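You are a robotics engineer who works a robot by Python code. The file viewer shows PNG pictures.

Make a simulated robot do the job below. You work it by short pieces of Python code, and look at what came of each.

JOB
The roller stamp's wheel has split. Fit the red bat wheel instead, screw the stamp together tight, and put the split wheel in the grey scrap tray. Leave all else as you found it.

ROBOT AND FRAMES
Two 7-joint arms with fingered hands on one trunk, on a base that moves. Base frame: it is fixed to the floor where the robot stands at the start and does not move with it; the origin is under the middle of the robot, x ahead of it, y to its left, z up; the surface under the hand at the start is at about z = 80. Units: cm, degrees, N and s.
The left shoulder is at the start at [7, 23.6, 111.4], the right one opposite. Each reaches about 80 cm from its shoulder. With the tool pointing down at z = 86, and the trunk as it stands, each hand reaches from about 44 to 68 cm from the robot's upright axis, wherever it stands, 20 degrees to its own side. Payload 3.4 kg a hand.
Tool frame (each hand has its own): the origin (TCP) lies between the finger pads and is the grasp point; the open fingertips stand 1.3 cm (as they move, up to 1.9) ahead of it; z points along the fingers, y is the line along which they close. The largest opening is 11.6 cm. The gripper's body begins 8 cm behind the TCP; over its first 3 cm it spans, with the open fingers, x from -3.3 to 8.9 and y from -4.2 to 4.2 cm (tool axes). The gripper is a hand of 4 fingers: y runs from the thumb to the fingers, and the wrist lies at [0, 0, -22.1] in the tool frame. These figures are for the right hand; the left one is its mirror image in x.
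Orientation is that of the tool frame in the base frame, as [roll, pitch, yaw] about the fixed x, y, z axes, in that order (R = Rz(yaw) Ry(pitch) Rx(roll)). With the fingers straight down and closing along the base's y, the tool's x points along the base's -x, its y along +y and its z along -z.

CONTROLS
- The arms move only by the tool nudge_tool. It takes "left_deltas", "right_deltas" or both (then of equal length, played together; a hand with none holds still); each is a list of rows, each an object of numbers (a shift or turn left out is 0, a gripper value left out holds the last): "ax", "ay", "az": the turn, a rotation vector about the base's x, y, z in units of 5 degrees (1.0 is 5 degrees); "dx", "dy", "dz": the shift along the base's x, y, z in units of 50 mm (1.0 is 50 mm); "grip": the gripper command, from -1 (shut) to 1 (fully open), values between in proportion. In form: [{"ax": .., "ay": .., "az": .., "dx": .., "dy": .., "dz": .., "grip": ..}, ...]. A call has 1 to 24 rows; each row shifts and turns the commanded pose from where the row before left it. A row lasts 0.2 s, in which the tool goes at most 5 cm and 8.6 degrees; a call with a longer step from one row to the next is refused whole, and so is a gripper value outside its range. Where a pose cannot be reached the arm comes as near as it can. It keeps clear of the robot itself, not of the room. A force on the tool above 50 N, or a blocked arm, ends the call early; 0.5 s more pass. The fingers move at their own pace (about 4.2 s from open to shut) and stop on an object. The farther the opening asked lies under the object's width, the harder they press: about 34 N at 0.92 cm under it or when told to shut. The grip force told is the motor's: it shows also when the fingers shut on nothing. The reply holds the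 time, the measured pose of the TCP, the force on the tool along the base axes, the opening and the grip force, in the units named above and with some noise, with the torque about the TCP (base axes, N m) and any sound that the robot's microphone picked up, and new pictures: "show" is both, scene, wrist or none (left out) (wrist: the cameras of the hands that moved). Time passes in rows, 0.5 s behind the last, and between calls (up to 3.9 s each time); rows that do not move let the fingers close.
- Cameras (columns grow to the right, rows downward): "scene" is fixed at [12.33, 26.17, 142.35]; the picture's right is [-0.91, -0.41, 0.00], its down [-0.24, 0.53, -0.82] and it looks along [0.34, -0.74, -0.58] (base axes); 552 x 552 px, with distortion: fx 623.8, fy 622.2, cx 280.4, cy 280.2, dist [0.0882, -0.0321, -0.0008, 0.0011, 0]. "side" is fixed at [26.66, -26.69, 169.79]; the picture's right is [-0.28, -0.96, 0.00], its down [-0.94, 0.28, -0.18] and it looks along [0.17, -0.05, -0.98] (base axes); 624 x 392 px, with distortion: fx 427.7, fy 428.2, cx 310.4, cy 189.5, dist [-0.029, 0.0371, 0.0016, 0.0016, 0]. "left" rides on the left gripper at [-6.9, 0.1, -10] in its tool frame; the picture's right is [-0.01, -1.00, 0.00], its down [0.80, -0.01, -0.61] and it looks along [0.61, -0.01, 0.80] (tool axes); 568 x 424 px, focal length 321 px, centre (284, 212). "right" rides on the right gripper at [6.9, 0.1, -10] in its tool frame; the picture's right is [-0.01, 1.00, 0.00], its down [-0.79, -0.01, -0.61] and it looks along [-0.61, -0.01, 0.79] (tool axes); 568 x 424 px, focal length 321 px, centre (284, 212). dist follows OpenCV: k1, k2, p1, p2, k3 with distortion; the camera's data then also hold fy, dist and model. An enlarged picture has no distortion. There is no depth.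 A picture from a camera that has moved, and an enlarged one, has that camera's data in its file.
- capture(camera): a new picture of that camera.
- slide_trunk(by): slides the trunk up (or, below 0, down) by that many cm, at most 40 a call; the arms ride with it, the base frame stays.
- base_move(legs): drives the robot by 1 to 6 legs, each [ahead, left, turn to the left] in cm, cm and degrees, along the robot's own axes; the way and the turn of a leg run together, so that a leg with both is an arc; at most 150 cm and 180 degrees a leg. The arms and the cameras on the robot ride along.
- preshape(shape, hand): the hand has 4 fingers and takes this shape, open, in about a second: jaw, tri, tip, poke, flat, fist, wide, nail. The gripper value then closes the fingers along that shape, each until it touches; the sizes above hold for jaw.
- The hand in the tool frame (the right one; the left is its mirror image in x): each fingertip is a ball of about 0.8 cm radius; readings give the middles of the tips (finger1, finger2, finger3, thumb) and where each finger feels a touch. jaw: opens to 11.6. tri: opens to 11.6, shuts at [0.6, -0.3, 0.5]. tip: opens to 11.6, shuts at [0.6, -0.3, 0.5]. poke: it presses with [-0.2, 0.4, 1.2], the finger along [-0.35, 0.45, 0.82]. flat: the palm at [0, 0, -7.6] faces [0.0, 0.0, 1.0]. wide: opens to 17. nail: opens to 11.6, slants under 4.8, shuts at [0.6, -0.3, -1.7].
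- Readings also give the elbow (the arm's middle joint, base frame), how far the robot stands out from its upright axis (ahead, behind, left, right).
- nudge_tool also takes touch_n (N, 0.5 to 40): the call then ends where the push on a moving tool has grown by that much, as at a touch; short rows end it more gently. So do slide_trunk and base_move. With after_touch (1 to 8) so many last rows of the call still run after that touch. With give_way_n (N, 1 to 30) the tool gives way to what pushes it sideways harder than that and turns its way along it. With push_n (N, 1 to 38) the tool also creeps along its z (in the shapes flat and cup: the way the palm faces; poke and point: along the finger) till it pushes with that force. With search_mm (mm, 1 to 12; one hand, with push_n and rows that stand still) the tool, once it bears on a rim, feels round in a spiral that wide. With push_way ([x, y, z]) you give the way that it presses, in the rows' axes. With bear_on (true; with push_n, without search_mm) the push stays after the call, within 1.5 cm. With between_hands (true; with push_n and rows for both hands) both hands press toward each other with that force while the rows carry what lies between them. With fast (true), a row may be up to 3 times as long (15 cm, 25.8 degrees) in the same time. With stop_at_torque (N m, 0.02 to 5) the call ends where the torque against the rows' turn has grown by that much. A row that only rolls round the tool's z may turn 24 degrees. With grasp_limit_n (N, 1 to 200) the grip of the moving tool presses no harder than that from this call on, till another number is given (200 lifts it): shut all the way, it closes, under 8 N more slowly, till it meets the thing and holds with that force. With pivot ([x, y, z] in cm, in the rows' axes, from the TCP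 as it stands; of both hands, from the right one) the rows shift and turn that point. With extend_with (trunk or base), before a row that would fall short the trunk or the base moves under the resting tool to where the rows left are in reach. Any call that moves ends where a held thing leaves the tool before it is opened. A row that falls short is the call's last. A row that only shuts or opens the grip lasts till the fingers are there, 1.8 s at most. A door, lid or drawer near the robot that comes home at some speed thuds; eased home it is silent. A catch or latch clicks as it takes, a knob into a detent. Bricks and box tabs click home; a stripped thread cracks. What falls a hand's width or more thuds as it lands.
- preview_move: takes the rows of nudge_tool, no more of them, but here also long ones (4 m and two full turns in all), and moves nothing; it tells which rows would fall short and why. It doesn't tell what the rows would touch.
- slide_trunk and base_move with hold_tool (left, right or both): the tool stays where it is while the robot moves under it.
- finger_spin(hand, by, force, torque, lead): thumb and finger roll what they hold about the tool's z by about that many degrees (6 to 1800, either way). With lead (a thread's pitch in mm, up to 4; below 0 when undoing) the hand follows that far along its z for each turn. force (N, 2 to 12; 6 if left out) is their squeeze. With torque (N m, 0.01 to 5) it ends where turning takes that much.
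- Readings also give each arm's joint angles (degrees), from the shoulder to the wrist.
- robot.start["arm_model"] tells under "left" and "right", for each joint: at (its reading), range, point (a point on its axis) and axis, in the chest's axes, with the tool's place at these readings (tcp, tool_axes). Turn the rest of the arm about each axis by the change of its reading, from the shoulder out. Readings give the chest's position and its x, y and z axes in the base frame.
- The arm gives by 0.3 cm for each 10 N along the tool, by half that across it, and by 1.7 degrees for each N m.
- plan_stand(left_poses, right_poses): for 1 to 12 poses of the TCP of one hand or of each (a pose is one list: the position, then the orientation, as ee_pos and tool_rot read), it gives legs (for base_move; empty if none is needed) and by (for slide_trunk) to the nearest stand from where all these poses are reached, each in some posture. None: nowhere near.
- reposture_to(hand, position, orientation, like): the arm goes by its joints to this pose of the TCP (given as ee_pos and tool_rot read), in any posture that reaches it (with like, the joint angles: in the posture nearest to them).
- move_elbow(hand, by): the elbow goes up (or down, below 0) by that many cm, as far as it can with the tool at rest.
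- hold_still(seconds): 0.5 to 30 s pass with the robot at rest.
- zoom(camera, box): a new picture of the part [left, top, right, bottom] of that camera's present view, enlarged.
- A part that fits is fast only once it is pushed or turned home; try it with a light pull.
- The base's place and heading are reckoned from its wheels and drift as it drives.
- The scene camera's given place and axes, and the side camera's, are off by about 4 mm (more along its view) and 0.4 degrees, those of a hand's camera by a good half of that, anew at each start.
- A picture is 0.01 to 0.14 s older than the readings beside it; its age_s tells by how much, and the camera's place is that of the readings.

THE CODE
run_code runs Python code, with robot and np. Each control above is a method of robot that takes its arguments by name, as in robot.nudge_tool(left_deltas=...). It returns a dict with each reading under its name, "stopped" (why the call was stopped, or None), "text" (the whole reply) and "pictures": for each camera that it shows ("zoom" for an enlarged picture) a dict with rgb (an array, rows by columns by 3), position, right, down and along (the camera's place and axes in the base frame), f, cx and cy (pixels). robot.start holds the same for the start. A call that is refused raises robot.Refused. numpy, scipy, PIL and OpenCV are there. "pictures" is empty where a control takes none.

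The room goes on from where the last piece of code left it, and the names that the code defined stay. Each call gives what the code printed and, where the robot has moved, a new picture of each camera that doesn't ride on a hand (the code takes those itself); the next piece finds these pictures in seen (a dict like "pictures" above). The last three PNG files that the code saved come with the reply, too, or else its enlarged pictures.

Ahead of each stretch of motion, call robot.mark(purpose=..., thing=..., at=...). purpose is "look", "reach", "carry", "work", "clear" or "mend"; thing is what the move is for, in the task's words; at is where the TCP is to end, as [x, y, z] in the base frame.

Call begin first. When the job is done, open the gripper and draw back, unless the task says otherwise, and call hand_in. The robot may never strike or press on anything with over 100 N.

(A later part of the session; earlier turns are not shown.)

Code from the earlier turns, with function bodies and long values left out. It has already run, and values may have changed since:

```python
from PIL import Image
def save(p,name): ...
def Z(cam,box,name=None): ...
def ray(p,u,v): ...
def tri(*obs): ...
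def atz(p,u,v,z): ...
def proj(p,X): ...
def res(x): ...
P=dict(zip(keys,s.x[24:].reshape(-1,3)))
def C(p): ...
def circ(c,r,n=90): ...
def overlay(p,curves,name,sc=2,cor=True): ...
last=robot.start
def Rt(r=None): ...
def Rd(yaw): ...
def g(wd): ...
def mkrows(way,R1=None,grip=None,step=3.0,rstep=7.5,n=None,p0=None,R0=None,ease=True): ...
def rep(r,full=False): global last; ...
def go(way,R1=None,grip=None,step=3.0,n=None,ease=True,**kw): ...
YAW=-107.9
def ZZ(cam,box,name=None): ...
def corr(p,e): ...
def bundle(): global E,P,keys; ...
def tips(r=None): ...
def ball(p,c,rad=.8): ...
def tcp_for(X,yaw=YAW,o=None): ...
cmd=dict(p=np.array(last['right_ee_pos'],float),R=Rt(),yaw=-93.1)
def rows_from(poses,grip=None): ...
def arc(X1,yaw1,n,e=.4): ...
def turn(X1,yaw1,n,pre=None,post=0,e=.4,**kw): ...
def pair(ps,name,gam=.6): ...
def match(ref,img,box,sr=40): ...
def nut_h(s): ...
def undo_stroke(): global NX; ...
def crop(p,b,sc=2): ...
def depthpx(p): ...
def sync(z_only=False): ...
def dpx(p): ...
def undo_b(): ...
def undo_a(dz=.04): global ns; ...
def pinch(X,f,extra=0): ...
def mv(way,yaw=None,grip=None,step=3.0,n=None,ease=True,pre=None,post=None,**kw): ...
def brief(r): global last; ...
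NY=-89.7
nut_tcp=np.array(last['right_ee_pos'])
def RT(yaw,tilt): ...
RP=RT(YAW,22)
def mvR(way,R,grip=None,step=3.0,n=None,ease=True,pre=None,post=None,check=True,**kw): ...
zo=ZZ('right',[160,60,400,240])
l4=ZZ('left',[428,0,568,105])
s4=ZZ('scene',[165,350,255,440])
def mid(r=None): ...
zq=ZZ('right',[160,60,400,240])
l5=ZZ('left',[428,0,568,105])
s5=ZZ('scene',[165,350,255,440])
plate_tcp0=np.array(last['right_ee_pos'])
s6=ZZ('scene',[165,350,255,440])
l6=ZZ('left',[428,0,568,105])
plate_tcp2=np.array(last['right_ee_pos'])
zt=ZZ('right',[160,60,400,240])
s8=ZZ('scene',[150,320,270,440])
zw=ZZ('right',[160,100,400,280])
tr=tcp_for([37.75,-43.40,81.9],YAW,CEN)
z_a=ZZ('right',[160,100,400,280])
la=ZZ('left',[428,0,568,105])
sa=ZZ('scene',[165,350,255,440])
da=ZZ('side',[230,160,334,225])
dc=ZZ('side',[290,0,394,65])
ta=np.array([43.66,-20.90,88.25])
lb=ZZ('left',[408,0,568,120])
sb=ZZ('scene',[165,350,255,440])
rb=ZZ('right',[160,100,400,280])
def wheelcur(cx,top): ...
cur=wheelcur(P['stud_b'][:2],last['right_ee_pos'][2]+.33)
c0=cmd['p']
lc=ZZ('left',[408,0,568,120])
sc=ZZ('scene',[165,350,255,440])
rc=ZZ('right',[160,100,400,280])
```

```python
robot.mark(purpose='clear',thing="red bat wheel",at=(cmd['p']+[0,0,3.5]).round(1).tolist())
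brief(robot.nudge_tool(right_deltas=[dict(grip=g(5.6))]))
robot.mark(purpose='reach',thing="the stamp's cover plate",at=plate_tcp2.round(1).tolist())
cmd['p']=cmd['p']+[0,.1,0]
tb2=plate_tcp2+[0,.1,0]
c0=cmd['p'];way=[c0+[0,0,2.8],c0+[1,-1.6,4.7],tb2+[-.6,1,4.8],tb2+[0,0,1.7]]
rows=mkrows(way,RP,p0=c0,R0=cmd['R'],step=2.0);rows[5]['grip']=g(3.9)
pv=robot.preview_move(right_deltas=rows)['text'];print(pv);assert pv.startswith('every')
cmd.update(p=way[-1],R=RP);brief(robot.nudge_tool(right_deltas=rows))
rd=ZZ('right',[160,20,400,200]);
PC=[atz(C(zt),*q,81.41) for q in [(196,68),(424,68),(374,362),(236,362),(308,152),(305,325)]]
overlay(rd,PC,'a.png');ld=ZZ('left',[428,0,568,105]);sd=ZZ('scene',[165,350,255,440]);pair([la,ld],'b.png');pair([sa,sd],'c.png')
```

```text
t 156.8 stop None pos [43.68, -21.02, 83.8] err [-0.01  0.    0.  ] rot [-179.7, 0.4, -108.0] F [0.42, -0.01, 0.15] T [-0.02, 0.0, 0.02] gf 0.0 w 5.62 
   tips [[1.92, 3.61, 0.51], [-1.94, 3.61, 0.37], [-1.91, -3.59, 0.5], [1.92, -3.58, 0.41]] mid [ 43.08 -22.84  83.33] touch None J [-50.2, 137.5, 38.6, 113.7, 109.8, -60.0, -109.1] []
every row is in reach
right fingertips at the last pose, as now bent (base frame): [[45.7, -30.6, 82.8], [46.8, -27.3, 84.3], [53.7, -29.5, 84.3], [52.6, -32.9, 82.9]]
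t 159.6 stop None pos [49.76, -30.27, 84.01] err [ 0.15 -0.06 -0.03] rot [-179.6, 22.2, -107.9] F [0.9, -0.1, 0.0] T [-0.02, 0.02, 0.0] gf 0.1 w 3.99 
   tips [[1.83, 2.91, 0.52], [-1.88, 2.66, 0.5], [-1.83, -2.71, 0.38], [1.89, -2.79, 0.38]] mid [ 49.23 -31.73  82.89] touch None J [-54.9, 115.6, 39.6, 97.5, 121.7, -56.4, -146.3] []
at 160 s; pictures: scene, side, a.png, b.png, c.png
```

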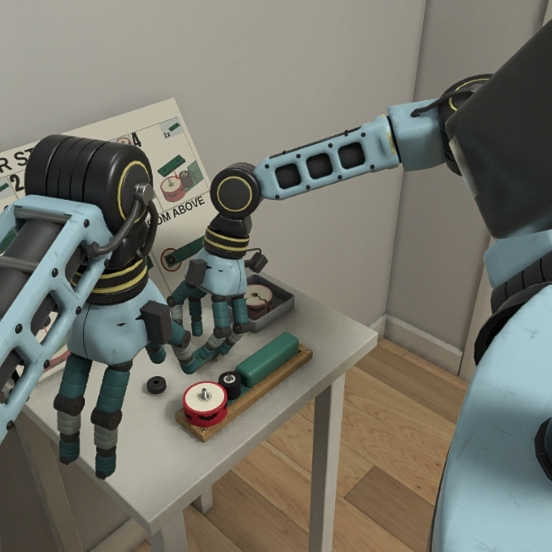

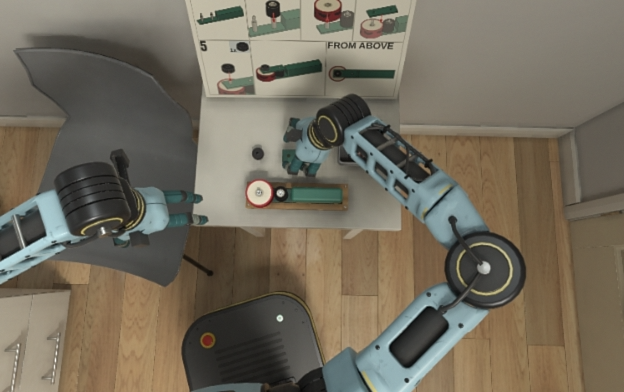

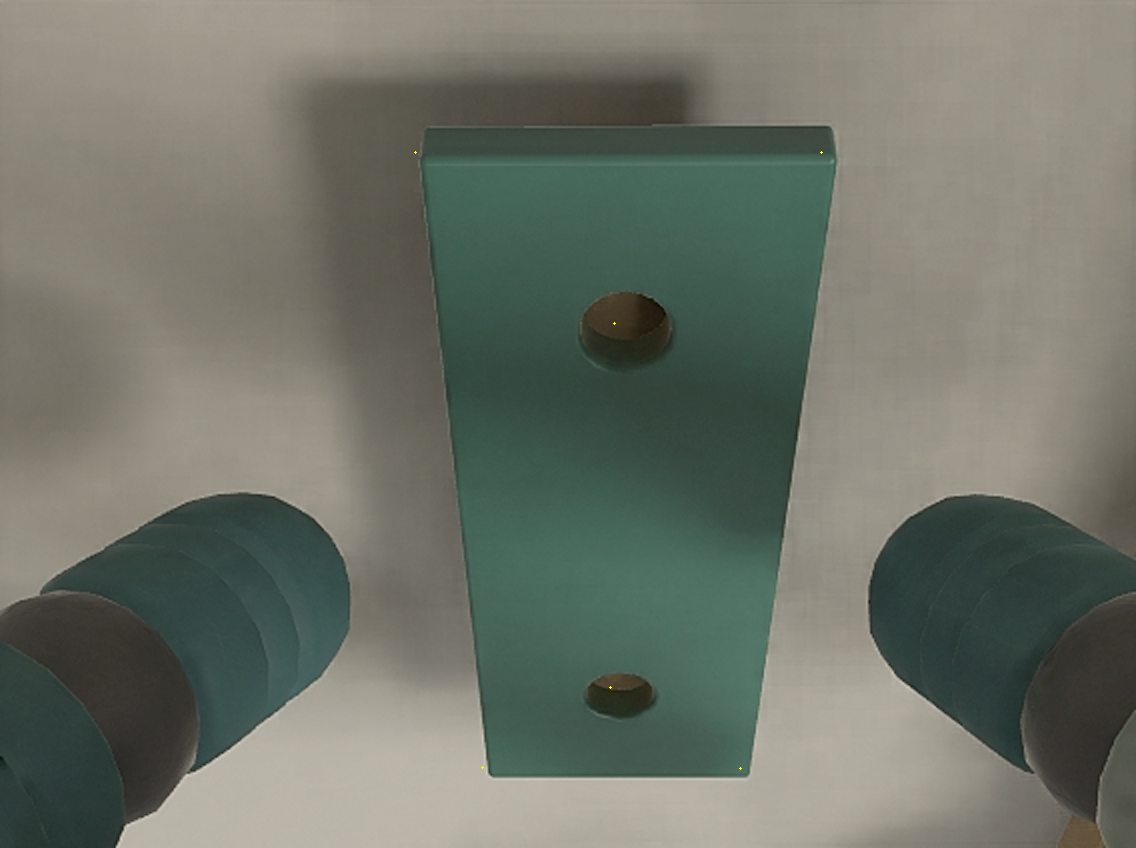

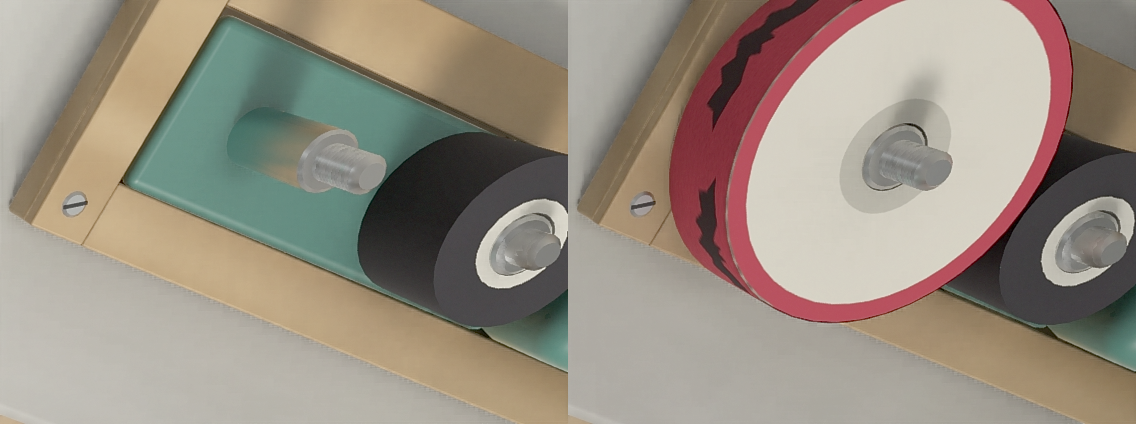

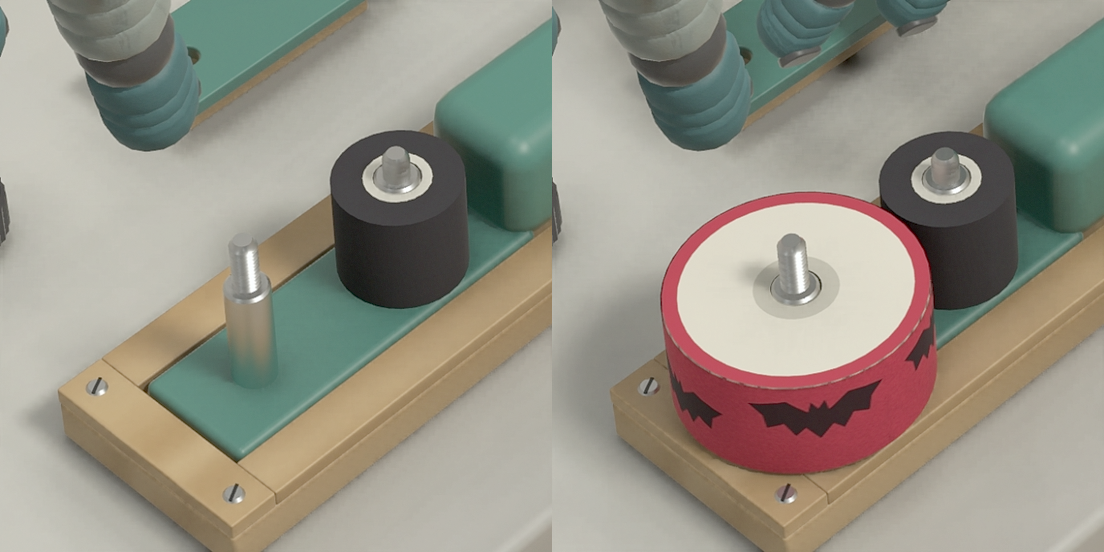

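```python
S1=tri((C(ld),366,174),(C(sd),240,241));S2=tri((C(ld),543,250),(C(sd),393,152));print(S1,S2);S1=S1[0];S2=S2[0]
mvR([cmd['p']+[-.15,0.03,-1.67]],RP,n=4)
assert abs(last['right_ee_pos'][2]-82.33)<.13
r=brief(robot.nudge_tool(right_deltas=[dict(grip=g(1.9)),{}],grasp_limit_n=8))
re_=ZZ('right',[160,60,400,240])
assert r['right_touch'][0] and r['right_touch'][3]
tq=plate_tcp0+np.r_[(S1-P['stud_b'])[:2],0]
robot.mark(purpose='carry',thing="cover plate onto the stamp's two pins",at=tq.round(1).tolist())
sync();c0=cmd['p']
mvR([c0+[0,0,2.5],c0+[-1,1.2,5.2],tq+[1.2,-1.4,2.7],tq+[0,0,1.8]],RP,step=1.8)
rf=ZZ('right',[160,60,400,240]);pair([zq,rf],'a.png');lf=ZZ('left',[428,0,568,105]);sf=ZZ('scene',[165,350,255,440]);pair([l6,lf],'b.png');pair([s6,sf],'c.png')
```

```text
(array([ 43.67, -20.84,  85.54]), [0.03, 0.03]) (array([ 42.37, -24.98,  84.88]), [0.04, 0.04])
t 160.9 stop None pos [49.58, -30.29, 82.31] err [ 0.12 -0.11 -0.06] rot [-179.5, 22.2, -107.9] F [-0.5, -0.4, 0.2] T [-0.03, -0.02, 0.01] gf 0.0 w 3.99 
   tips [[1.83, 2.91, 0.52], [-1.88, 2.66, 0.5], [-1.83, -2.71, 0.38], [1.89, -2.79, 0.38]] mid [ 49.05 -31.75  81.19] touch None J [-53.8, 117.7, 34.6, 97.5, 124.2, -52.3, -148.1] []
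t 162.4 stop None pos [49.54, -30.37, 82.29] err [ 0.08 -0.19 -0.08] rot [-179.6, 22.2, -107.9] F [-0.09, -0.13, 0.23] T [0.01, 0.01, -0.03] gf 8.6 w 2.17 
   tips [[1.88, 2.0, 0.42], [-1.9, 0.95, 0.04], [-1.94, -0.64, 0.09], [1.87, -1.89, 0.41]] mid [ 49.01 -31.86  81.2 ] touch [[1.89, 1.39, 0.54], None, None, [1.93, -1.34, 0.43]] J [-53.9, 117.7, 34.5, 97.5, 124.2, -52.3, -148.2] []
t 165.1 stop None pos [43.3, -22.08, 87.25] err [0.04 0.22 0.04] rot [-179.7, 22.5, -108.0] F [-0.3, 0.0, -0.6] T [-0.02, 0.02, -0.01] gf 7.9 w 2.18 
   tips [[1.88, 2.0, 0.42], [-1.9, 0.95, 0.04], [-1.89, -0.68, -0.02], [1.87, -1.89, 0.41]] mid [ 42.76 -23.56  86.15] touch [[1.91, 1.41, 0.52], None, None, [1.94, -1.42, 0.4]] J [-39.4, 114.9, 32.1, 120.1, 115.0, -52.8, -125.1] []
at 165 s; pictures: scene, side, a.png, b.png, c.png
```

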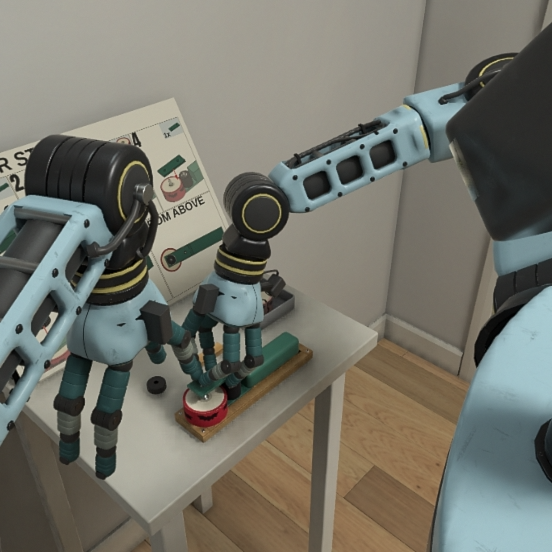

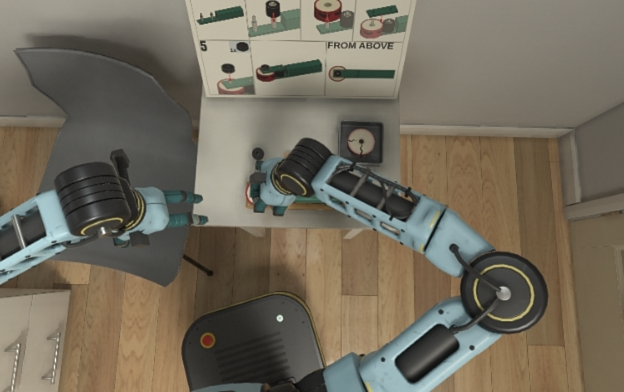

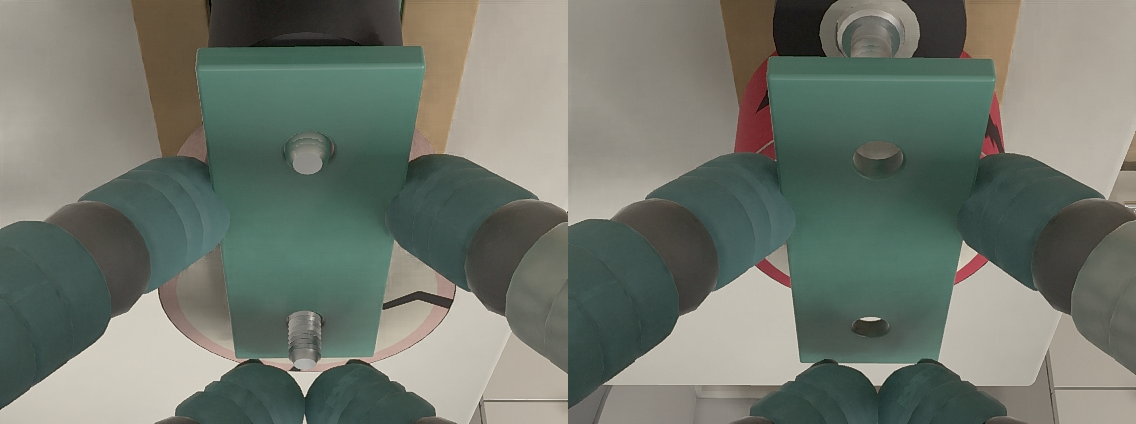

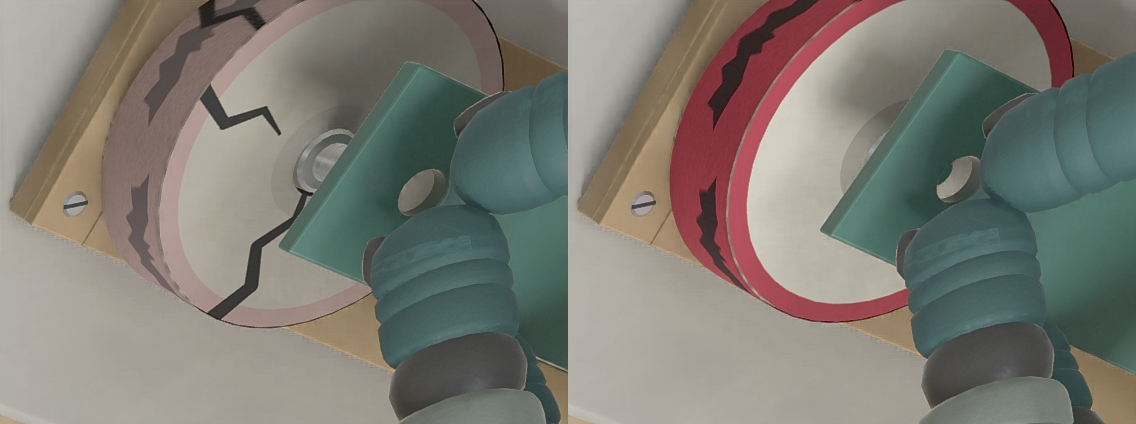

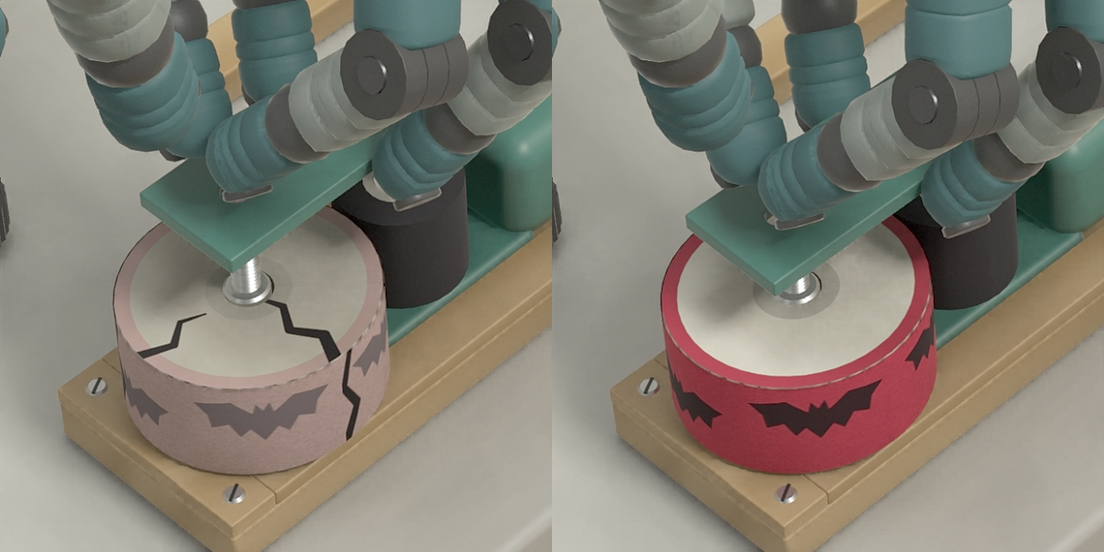

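```python
H1=tri((C(lf),392,179),(C(rf),303,327));A_=tri((C(lf),261,235),(C(sf),224,284),(C(rf),370,363));B_=tri((C(lf),389,51),(C(sf),134,215),(C(rf),232,362));print(H1,A_,B_)
zt_=H1[0][2]
for zz_ in (zt_-.1,zt_,zt_+.1):
    H2=atz(C(rf),311,160,zz_);C_=atz(C(rf),427,81,zz_);D_=atz(C(rf),199,78,zz_);print(zz_,H2,np.linalg.norm(H2-H1[0]),np.linalg.norm(C_-D_))
print('ref',atz(C(zq),309,150,84.55),atz(C(zq),305.5,320,84.55),np.linalg.norm(atz(C(zq),196,67,84.55)-atz(C(zq),425,67,84.55)))
print('pins',S1,S2)
print('corner shift',A_[0]-P['A_b'],B_[0]-P['B_b'],'stud shift',S1-tri((C(l4),371,177),(C(s4),243,241))[0])
```

```text
(array([ 43.73, -20.64,  86.46]), [0.03, 0.03]) (array([ 42.86, -18.91,  86.45]), [0.05, 0.04, 0.04]) (array([ 45.49, -19.82,  86.46]), [0.04, 0.04, 0.02])
86.36 [ 42.3  -24.58  86.36] 4.192672178933142 2.8367763394388352
86.46 [ 42.27 -24.68  86.46] 4.295718798990452 2.8051559671433592
86.55999999999999 [ 42.24 -24.77  86.56] 4.39169671083967 2.760815097032033
ref [ 42.42 -25.    84.55] [ 43.73 -20.93  84.55] 2.795567920834688
pins [ 43.67 -20.84  85.54] [ 42.37 -24.98  84.88]
corner shift [0.12068527 0.28991097 1.90151927] [0.14015722 0.22097293 1.88724424] stud shift [0.05 0.07 0.  ]
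at 165 s; pictures: none, as the robot has not moved
```

```python
RP2=RT(YAW+1.8,22)
mvR([cmd['p']+[-.01,-.22,-.42]],RP2,n=3)
rg=ZZ('right',[160,60,400,240]);lg=ZZ('left',[428,0,568,105]);sg=ZZ('scene',[165,350,255,440])
def track(ref,img,pt,h=18,sr=28):
    x,y=int(pt[0]),int(pt[1]);d,q=match(ref,img,(x-h,y-h,x+h,y+h),sr);return (C(img),pt[0]+d[0],pt[1]+d[1])
H1=tri(track(lf,lg,(392,179)),track(rf,rg,(303,327)));A_=tri(track(lf,lg,(261,235)),track(sf,sg,(224,284),12),track(rf,rg,(370,363),12));print(H1,A_,atz(*track(rf,rg,(311,160)),H1[0][2]),S1,S2)
zt_=H1[0][2]
cur=[circ([*S1[:2],zt_],.36,24),circ([*S2[:2],zt_],.36,24)]
overlay(rg,cur,'a.png');overlay(lg,cur,'b.png')
```

```text
t 166.1 stop None pos [43.26, -22.36, 86.88] err [0.01 0.16 0.09] rot [-180.0, 22.6, -106.4] F [-0.3, -0.1, -1.0] T [0.03, 0.0, -0.02] gf 8.2 w 2.18 
   tips [[1.88, 2.0, 0.42], [-1.9, 0.95, 0.04], [-1.89, -0.68, -0.02], [1.87, -1.89, 0.41]] mid [ 42.76 -23.85  85.78] touch [[1.93, 1.4, 0.49], None, None, [1.85, -1.44, 0.26]] J [-40.5, 114.7, 32.3, 119.2, 115.7, -53.1, -128.0] []
(array([ 43.67, -20.91,  86.  ]), [0.02, 0.02]) (array([ 42.67, -19.22,  85.88]), [0.08, 0.22, 0.16]) [ 42.36 -25.29  86.  ] [ 43.67 -20.84  85.54] [ 42.37 -24.98  84.88]
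at 166 s; pictures: scene, side, a.png, b.png
```

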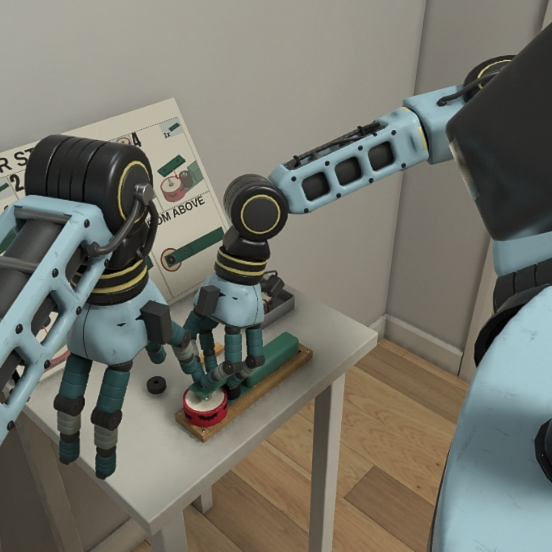

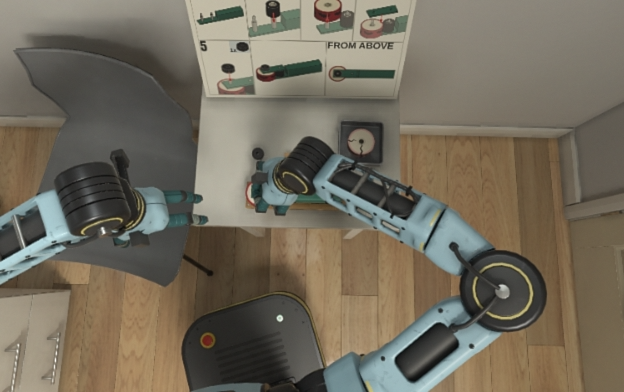

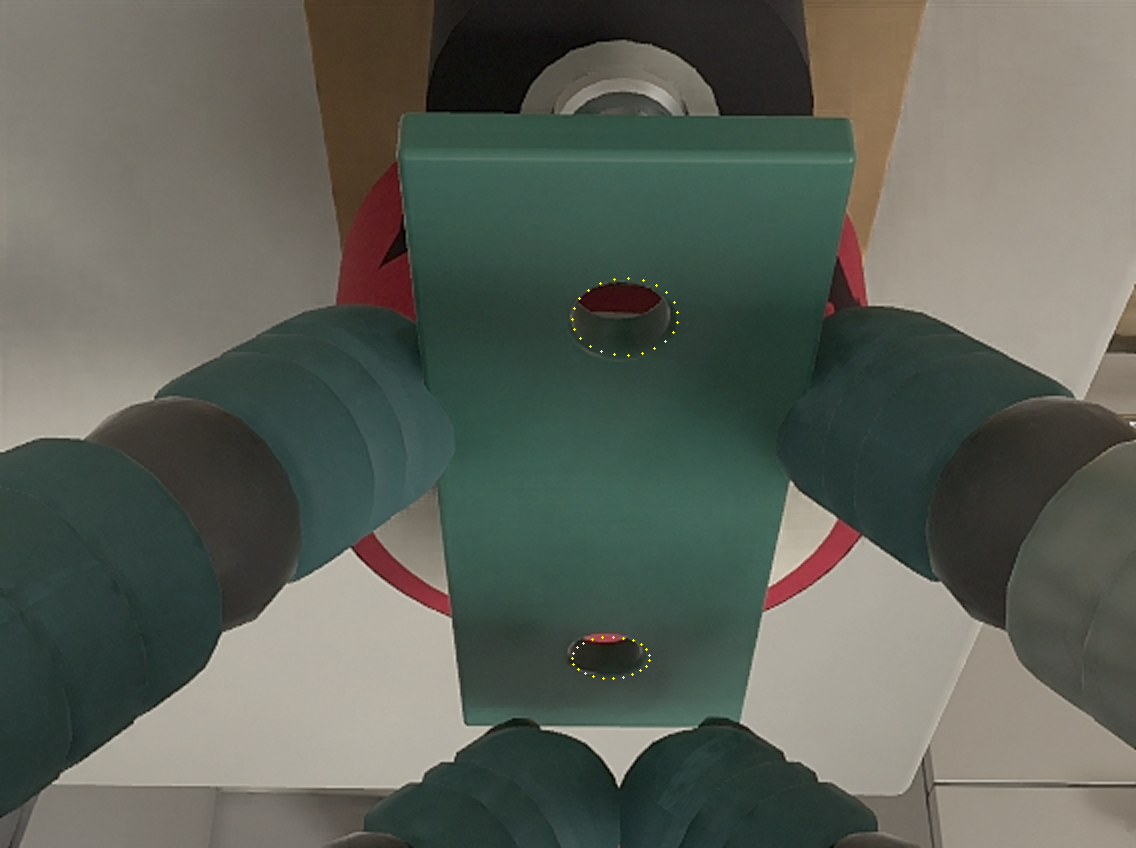

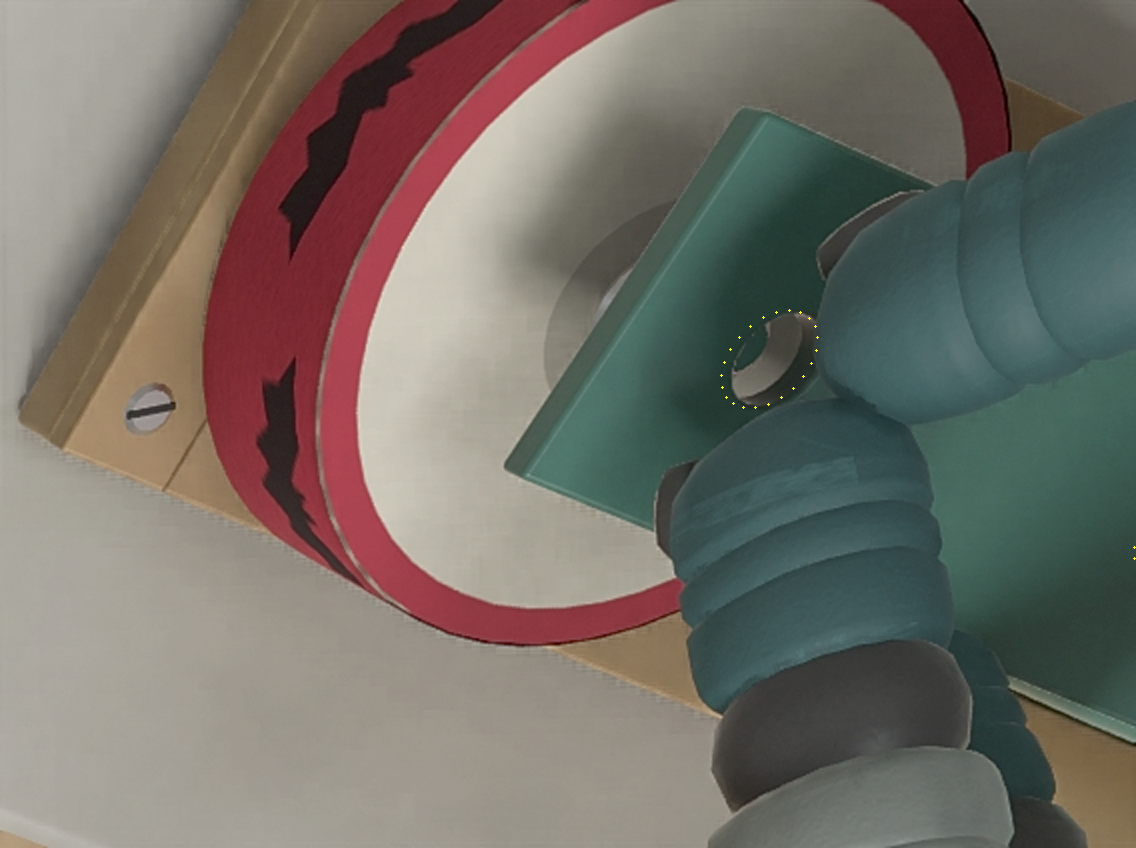

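```python
mvR([cmd['p']+[0,.03,-.65]],RP2,n=4,ease=False,touch_n=2.5)
rh=ZZ('right',[160,60,400,240]);lh=ZZ('left',[428,0,568,105]);pair([rg,rh],'a.png');pair([lg,lh],'b.png')
```

```text
t 167.5 stop None pos [43.32, -22.29, 86.14] err [0.07 0.2  0.  ] rot [-179.9, 22.6, -106.3] F [-0.5, -1.0, 0.1] T [0.01, 0.01, -0.02] gf 8.4 w 2.18 
   tips [[1.88, 2.0, 0.42], [-1.9, 0.95, 0.04], [-1.89, -0.68, -0.02], [1.87, -1.89, 0.41]] mid [ 42.83 -23.78  85.04] touch [[1.94, 1.42, 0.46], None, None, [1.85, -1.35, 0.46]] J [-41.4, 115.0, 32.0, 119.3, 115.1, -51.9, -127.9] []
at 167 s; pictures: scene, side, a.png, b.png
```

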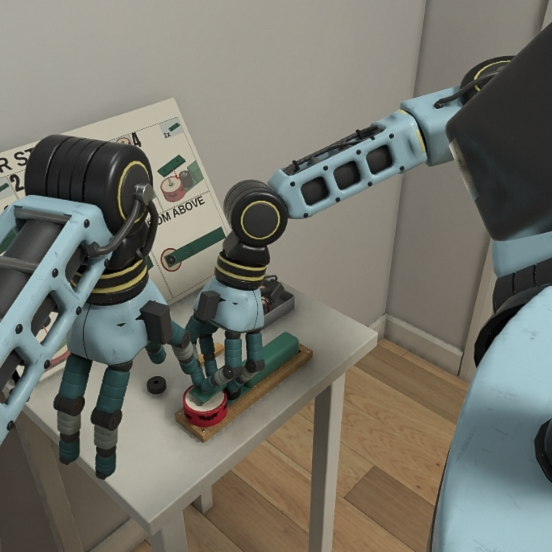

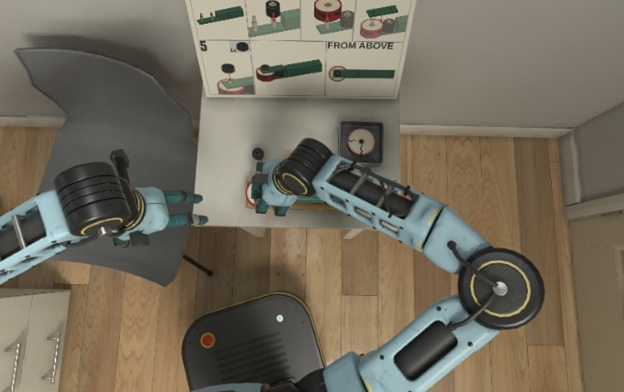

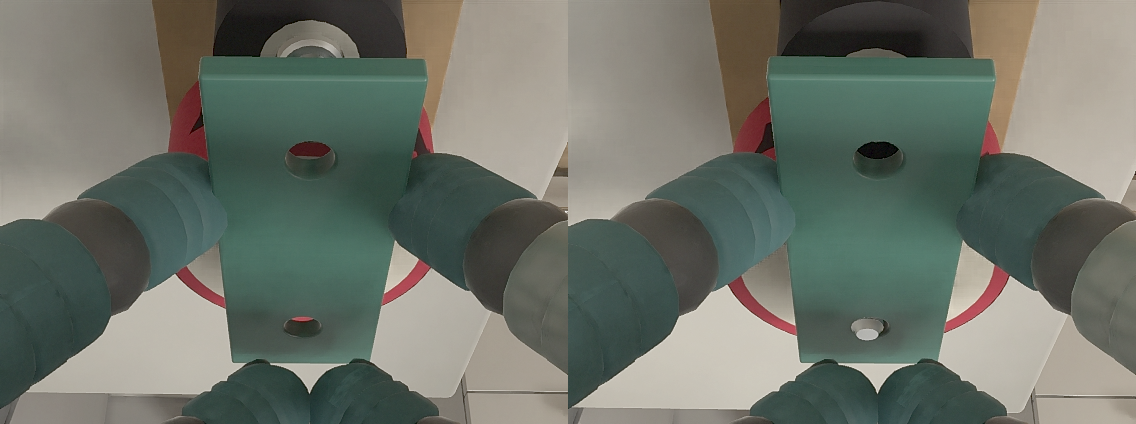

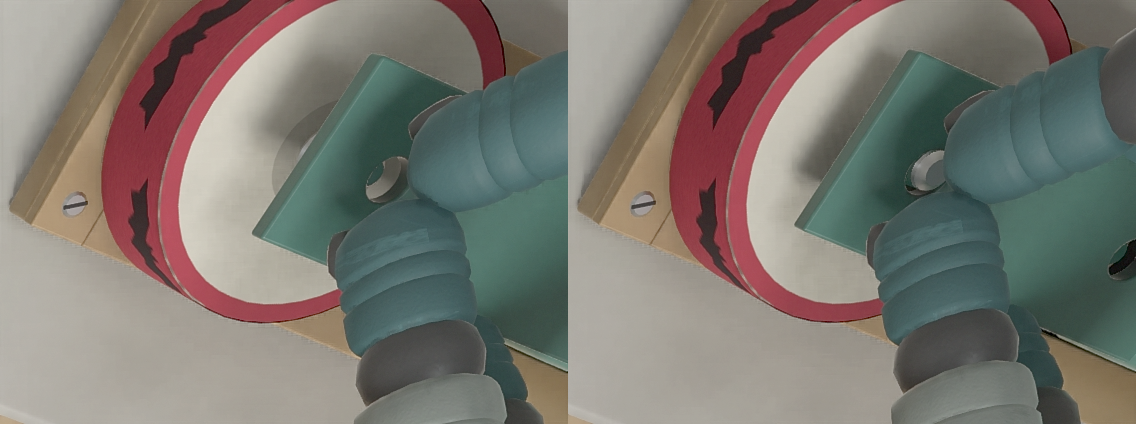

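```python
mvR([cmd['p']+[0.01,-.02,-1.15]],RP2,n=7,ease=False,touch_n=3.5)
ri=ZZ('right',[160,60,400,240]);li=ZZ('left',[428,0,568,105]);si=ZZ('scene',[165,350,255,440]);pair([zq,ri],'a.png');pair([l5,li],'b.png');pair([s5,si],'c.png')
```

```text
t 169.7 stop stopped in row 7 (right hand): the force on the tool changed by as much as was asked; the commanded pose now lies on the row's line, as far along as the tool got pos [43.32, -22.31, 85.37] err [0.06 0.2  0.38] rot [-179.9, 22.6, -106.3] F [-0.4, 1.1, 0.9] T [-0.02, 0.02, -0.01] gf 8.0 w 2.18 
   tips [[1.88, 2.0, 0.42], [-1.9, 0.95, 0.04], [-1.89, -0.68, -0.02], [1.87, -1.89, 0.41]] mid [ 42.83 -23.8   84.27] touch [[1.86, 1.4, 0.46], None, None, [1.86, -1.38, 0.51]] J [-42.7, 115.4, 31.7, 119.0, 114.6, -50.6, -128.2] ["stopped in row 7 (right hand): the force on the tool changed by as much as was asked; the commanded pose now lies on the row's line, as far along as the tool got"]
at 170 s; pictures: scene, side, a.png, b.png, c.png
```

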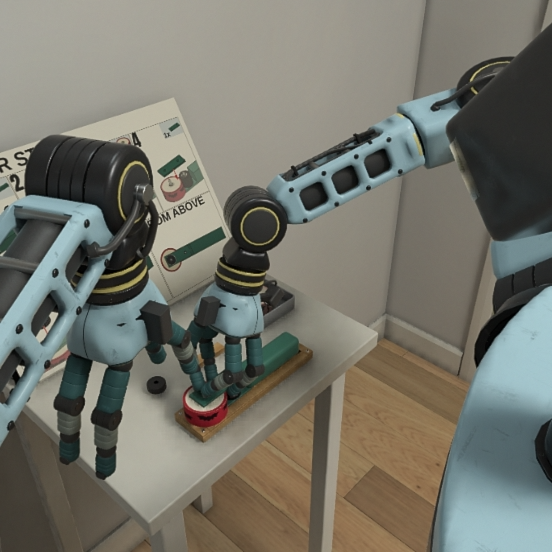

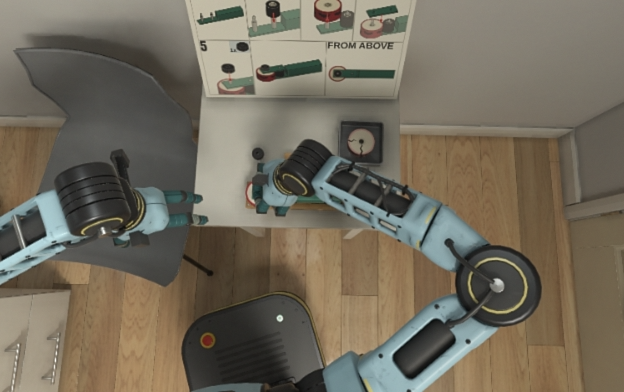

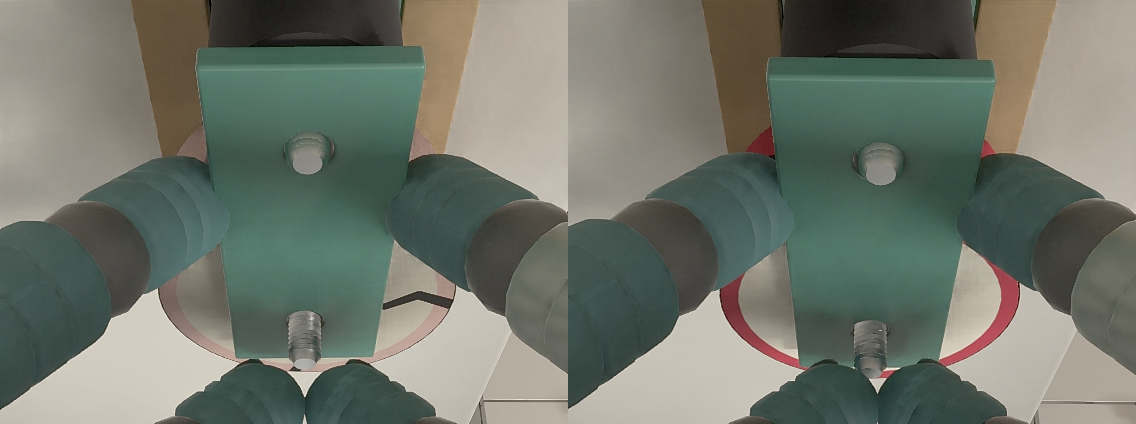

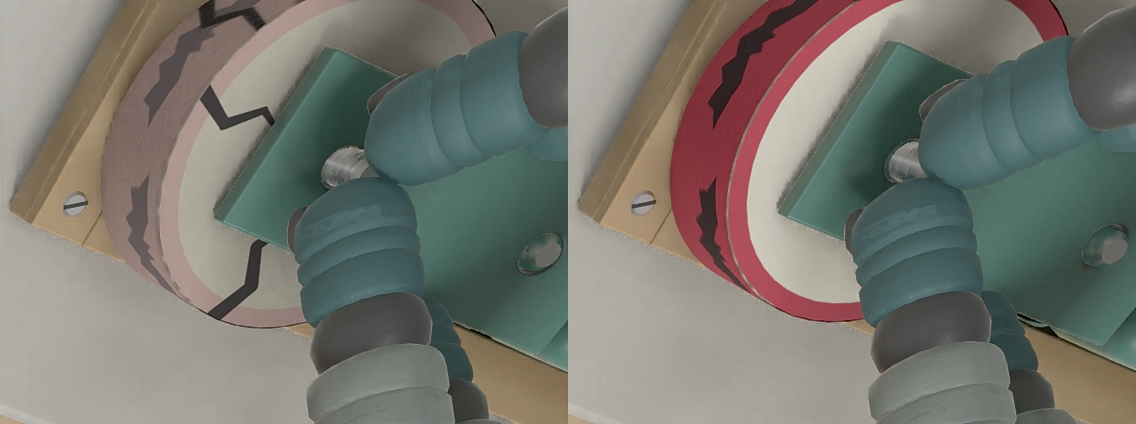

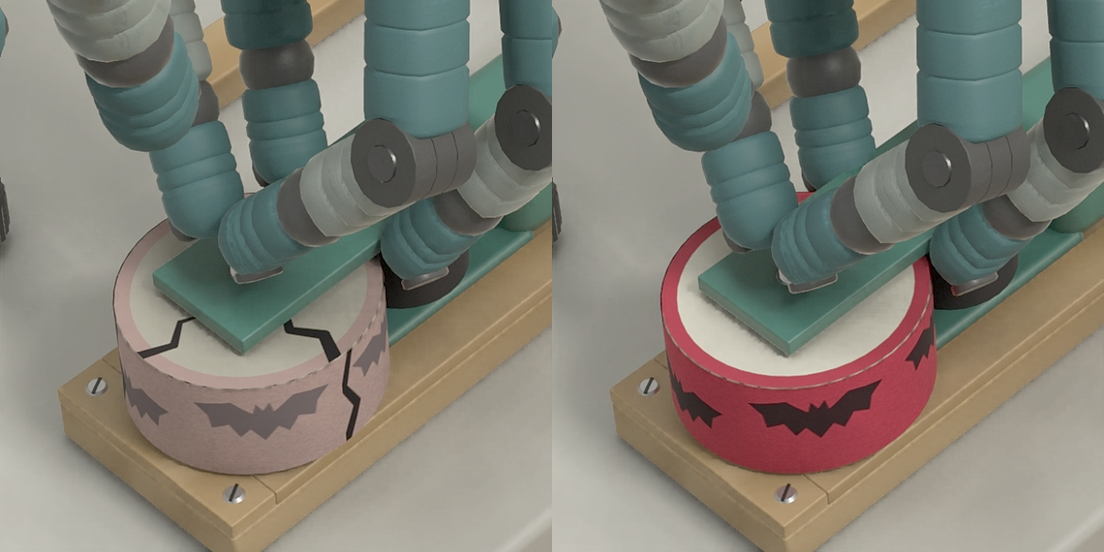

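```python
robot.mark(purpose='clear',thing="cover plate",at=(cmd['p']+[0,0,2.5]).round(1).tolist())
brief(robot.nudge_tool(right_deltas=[dict(grip=g(3.8))]))
robot.mark(purpose='reach',thing="the stamp's thumb nut",at=nut_tcp.round(1).tolist())
c0=cmd['p'];way=[c0+[0,0,2.2],c0+[2.5,0,3.2],nut_tcp+[-1,-.2,5.7],nut_tcp+[0,-.05,1.9]]
print(robot.preview_move(right_deltas=mkrows(way,Rd(NY),p0=c0,R0=cmd['R'],step=2.0)+[dict(dz=-.19)]*2)['text'])
mvR(way,Rd(NY),step=2.0);cmd['yaw']=NY
rj=ZZ('right',[160,60,400,240]);lj=ZZ('left',[428,0,568,105]);sj=ZZ('scene',[165,350,255,440]);pair([zo,rj],'a.png');pair([l4,lj],'b.png');pair([s4,sj],'c.png')
```

```text
t 170.9 stop None pos [43.36, -22.37, 85.23] err [ 0.04 -0.06 -0.14] rot [-179.9, 22.6, -106.3] F [-0.13, -0.13, 0.78] T [0.0, -0.02, 0.0] gf 0.1 w 3.88 
   tips [[1.93, 2.72, 0.53], [-1.88, 2.59, 0.46], [-1.89, -2.61, 0.5], [1.89, -2.7, 0.42]] mid [ 42.91 -23.88  84.06] touch None J [-42.7, 115.3, 31.7, 119.1, 114.5, -50.6, -128.2] []
every row is in reach
right fingertips at the last pose, as now bent (base frame): [[49.7, -22.7, 80.9], [49.8, -18.9, 81.0], [55.0, -18.9, 80.9], [55.1, -22.7, 81.0]]
t 173.5 stop None pos [52.24, -20.68, 83.15] err [-0.24  0.1  -0.23] rot [-179.8, 0.6, -89.9] F [-0.2, -0.7, 0.6] T [-0.01, 0.02, 0.0] gf 0.0 w 3.88 
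   tips [[1.93, 2.72, 0.53], [-1.81, 2.68, 0.52], [-1.94, -2.65, 0.52], [1.89, -2.7, 0.42]] mid [ 52.23 -22.58  82.65] touch None J [-62.2, 146.4, 45.5, 89.5, 116.0, -63.8, -139.5] []
at 173 s; pictures: scene, side, a.png, b.png, c.png
```

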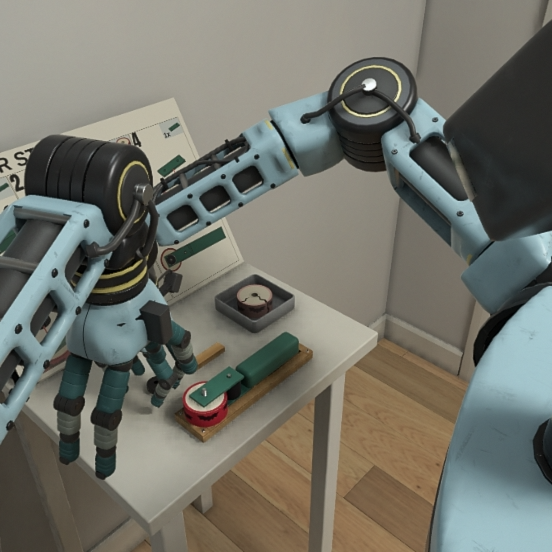

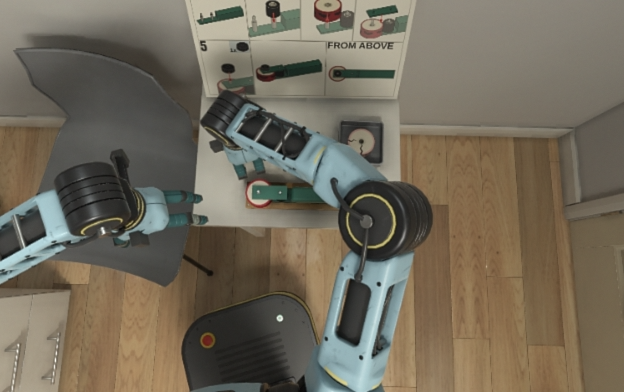

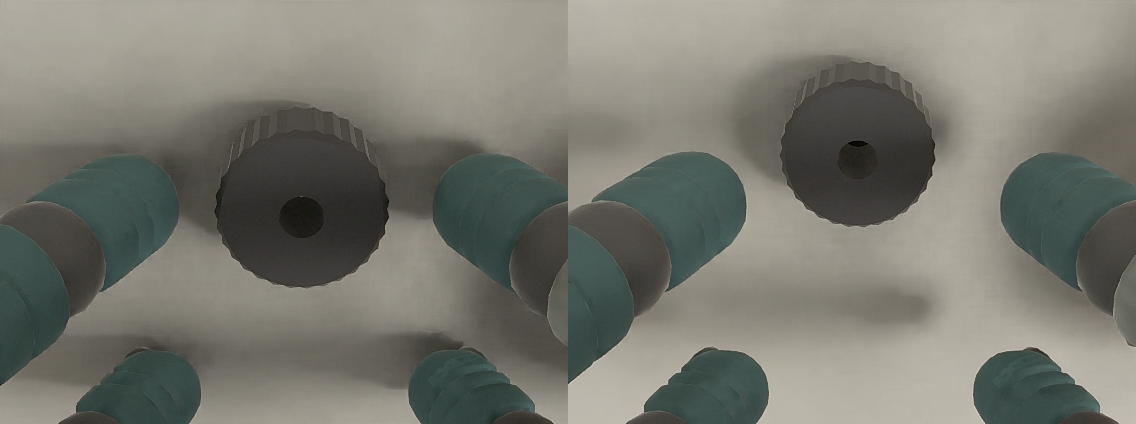

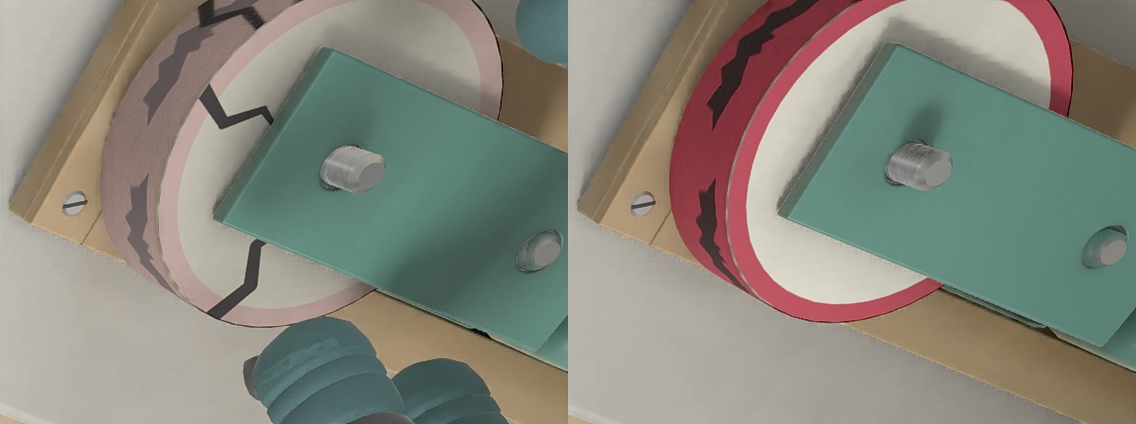

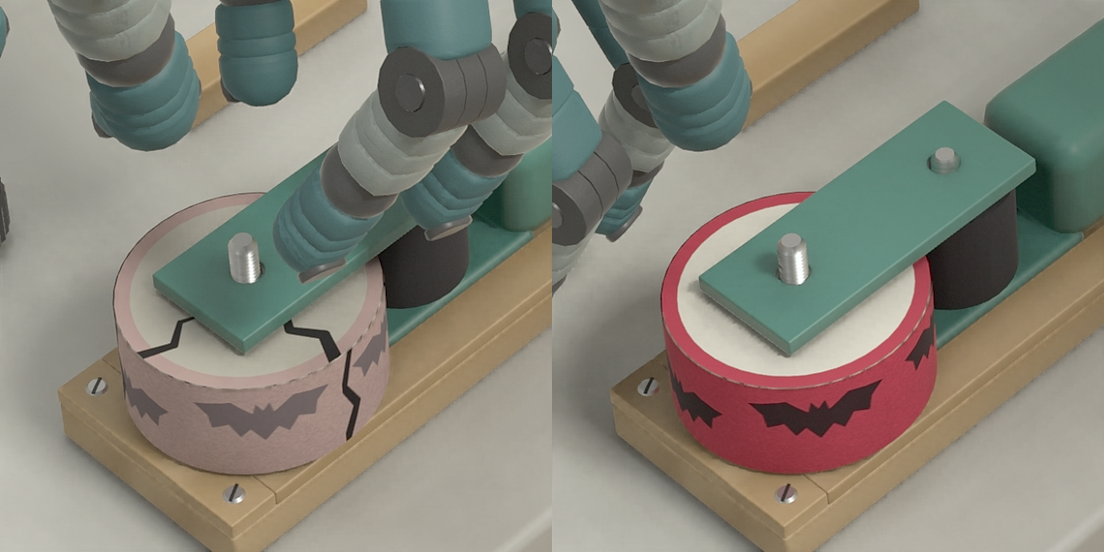

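```python
NTt=tri((C(rj),290,160),(C(zo),302,217),(C(s8),29,286));print(NTt,atz(C(rj),290,160,NTt[0][2]),atz(C(zo),302,217,NTt[0][2]))
S1=tri((C(lj),366,174),(C(sj),240,241))[0]
d=np.array([52.55,-20.73,81.47])-np.array(last['right_ee_pos'])
mvR([cmd['p']+d*[.9,1,1]],Rd(NY),n=4,touch_n=4)
rk=ZZ('right',[160,60,400,240]);pair([zo,rk],'a.png')
print(mid(),atz(*track(zo,rk,(302,217),28),NTt[0][2]))
```

```text
(array([ 52.5 , -22.72,  81.5 ]), [0.06, 0.04, 0.02]) [ 52.44 -22.74  81.5 ] [ 52.54 -22.72  81.5 ]
t 174.7 stop None pos [52.61, -20.79, 81.59] err [-0.15  0.04 -0.11] rot [-179.7, 0.5, -89.9] F [0.3, -0.2, 0.8] T [-0.02, 0.03, 0.03] gf 0.0 w 3.88 
   tips [[1.93, 2.72, 0.53], [-1.81, 2.68, 0.52], [-1.94, -2.65, 0.52], [1.89, -2.7, 0.42]] mid [ 52.61 -22.7   81.1 ] touch None J [-64.4, 146.9, 45.2, 88.2, 115.2, -62.1, -139.8] []
[ 52.60581345 -22.69579198  81.09830456] [ 52.62 -22.72  81.5 ]
at 175 s; pictures: scene, side, a.png
```

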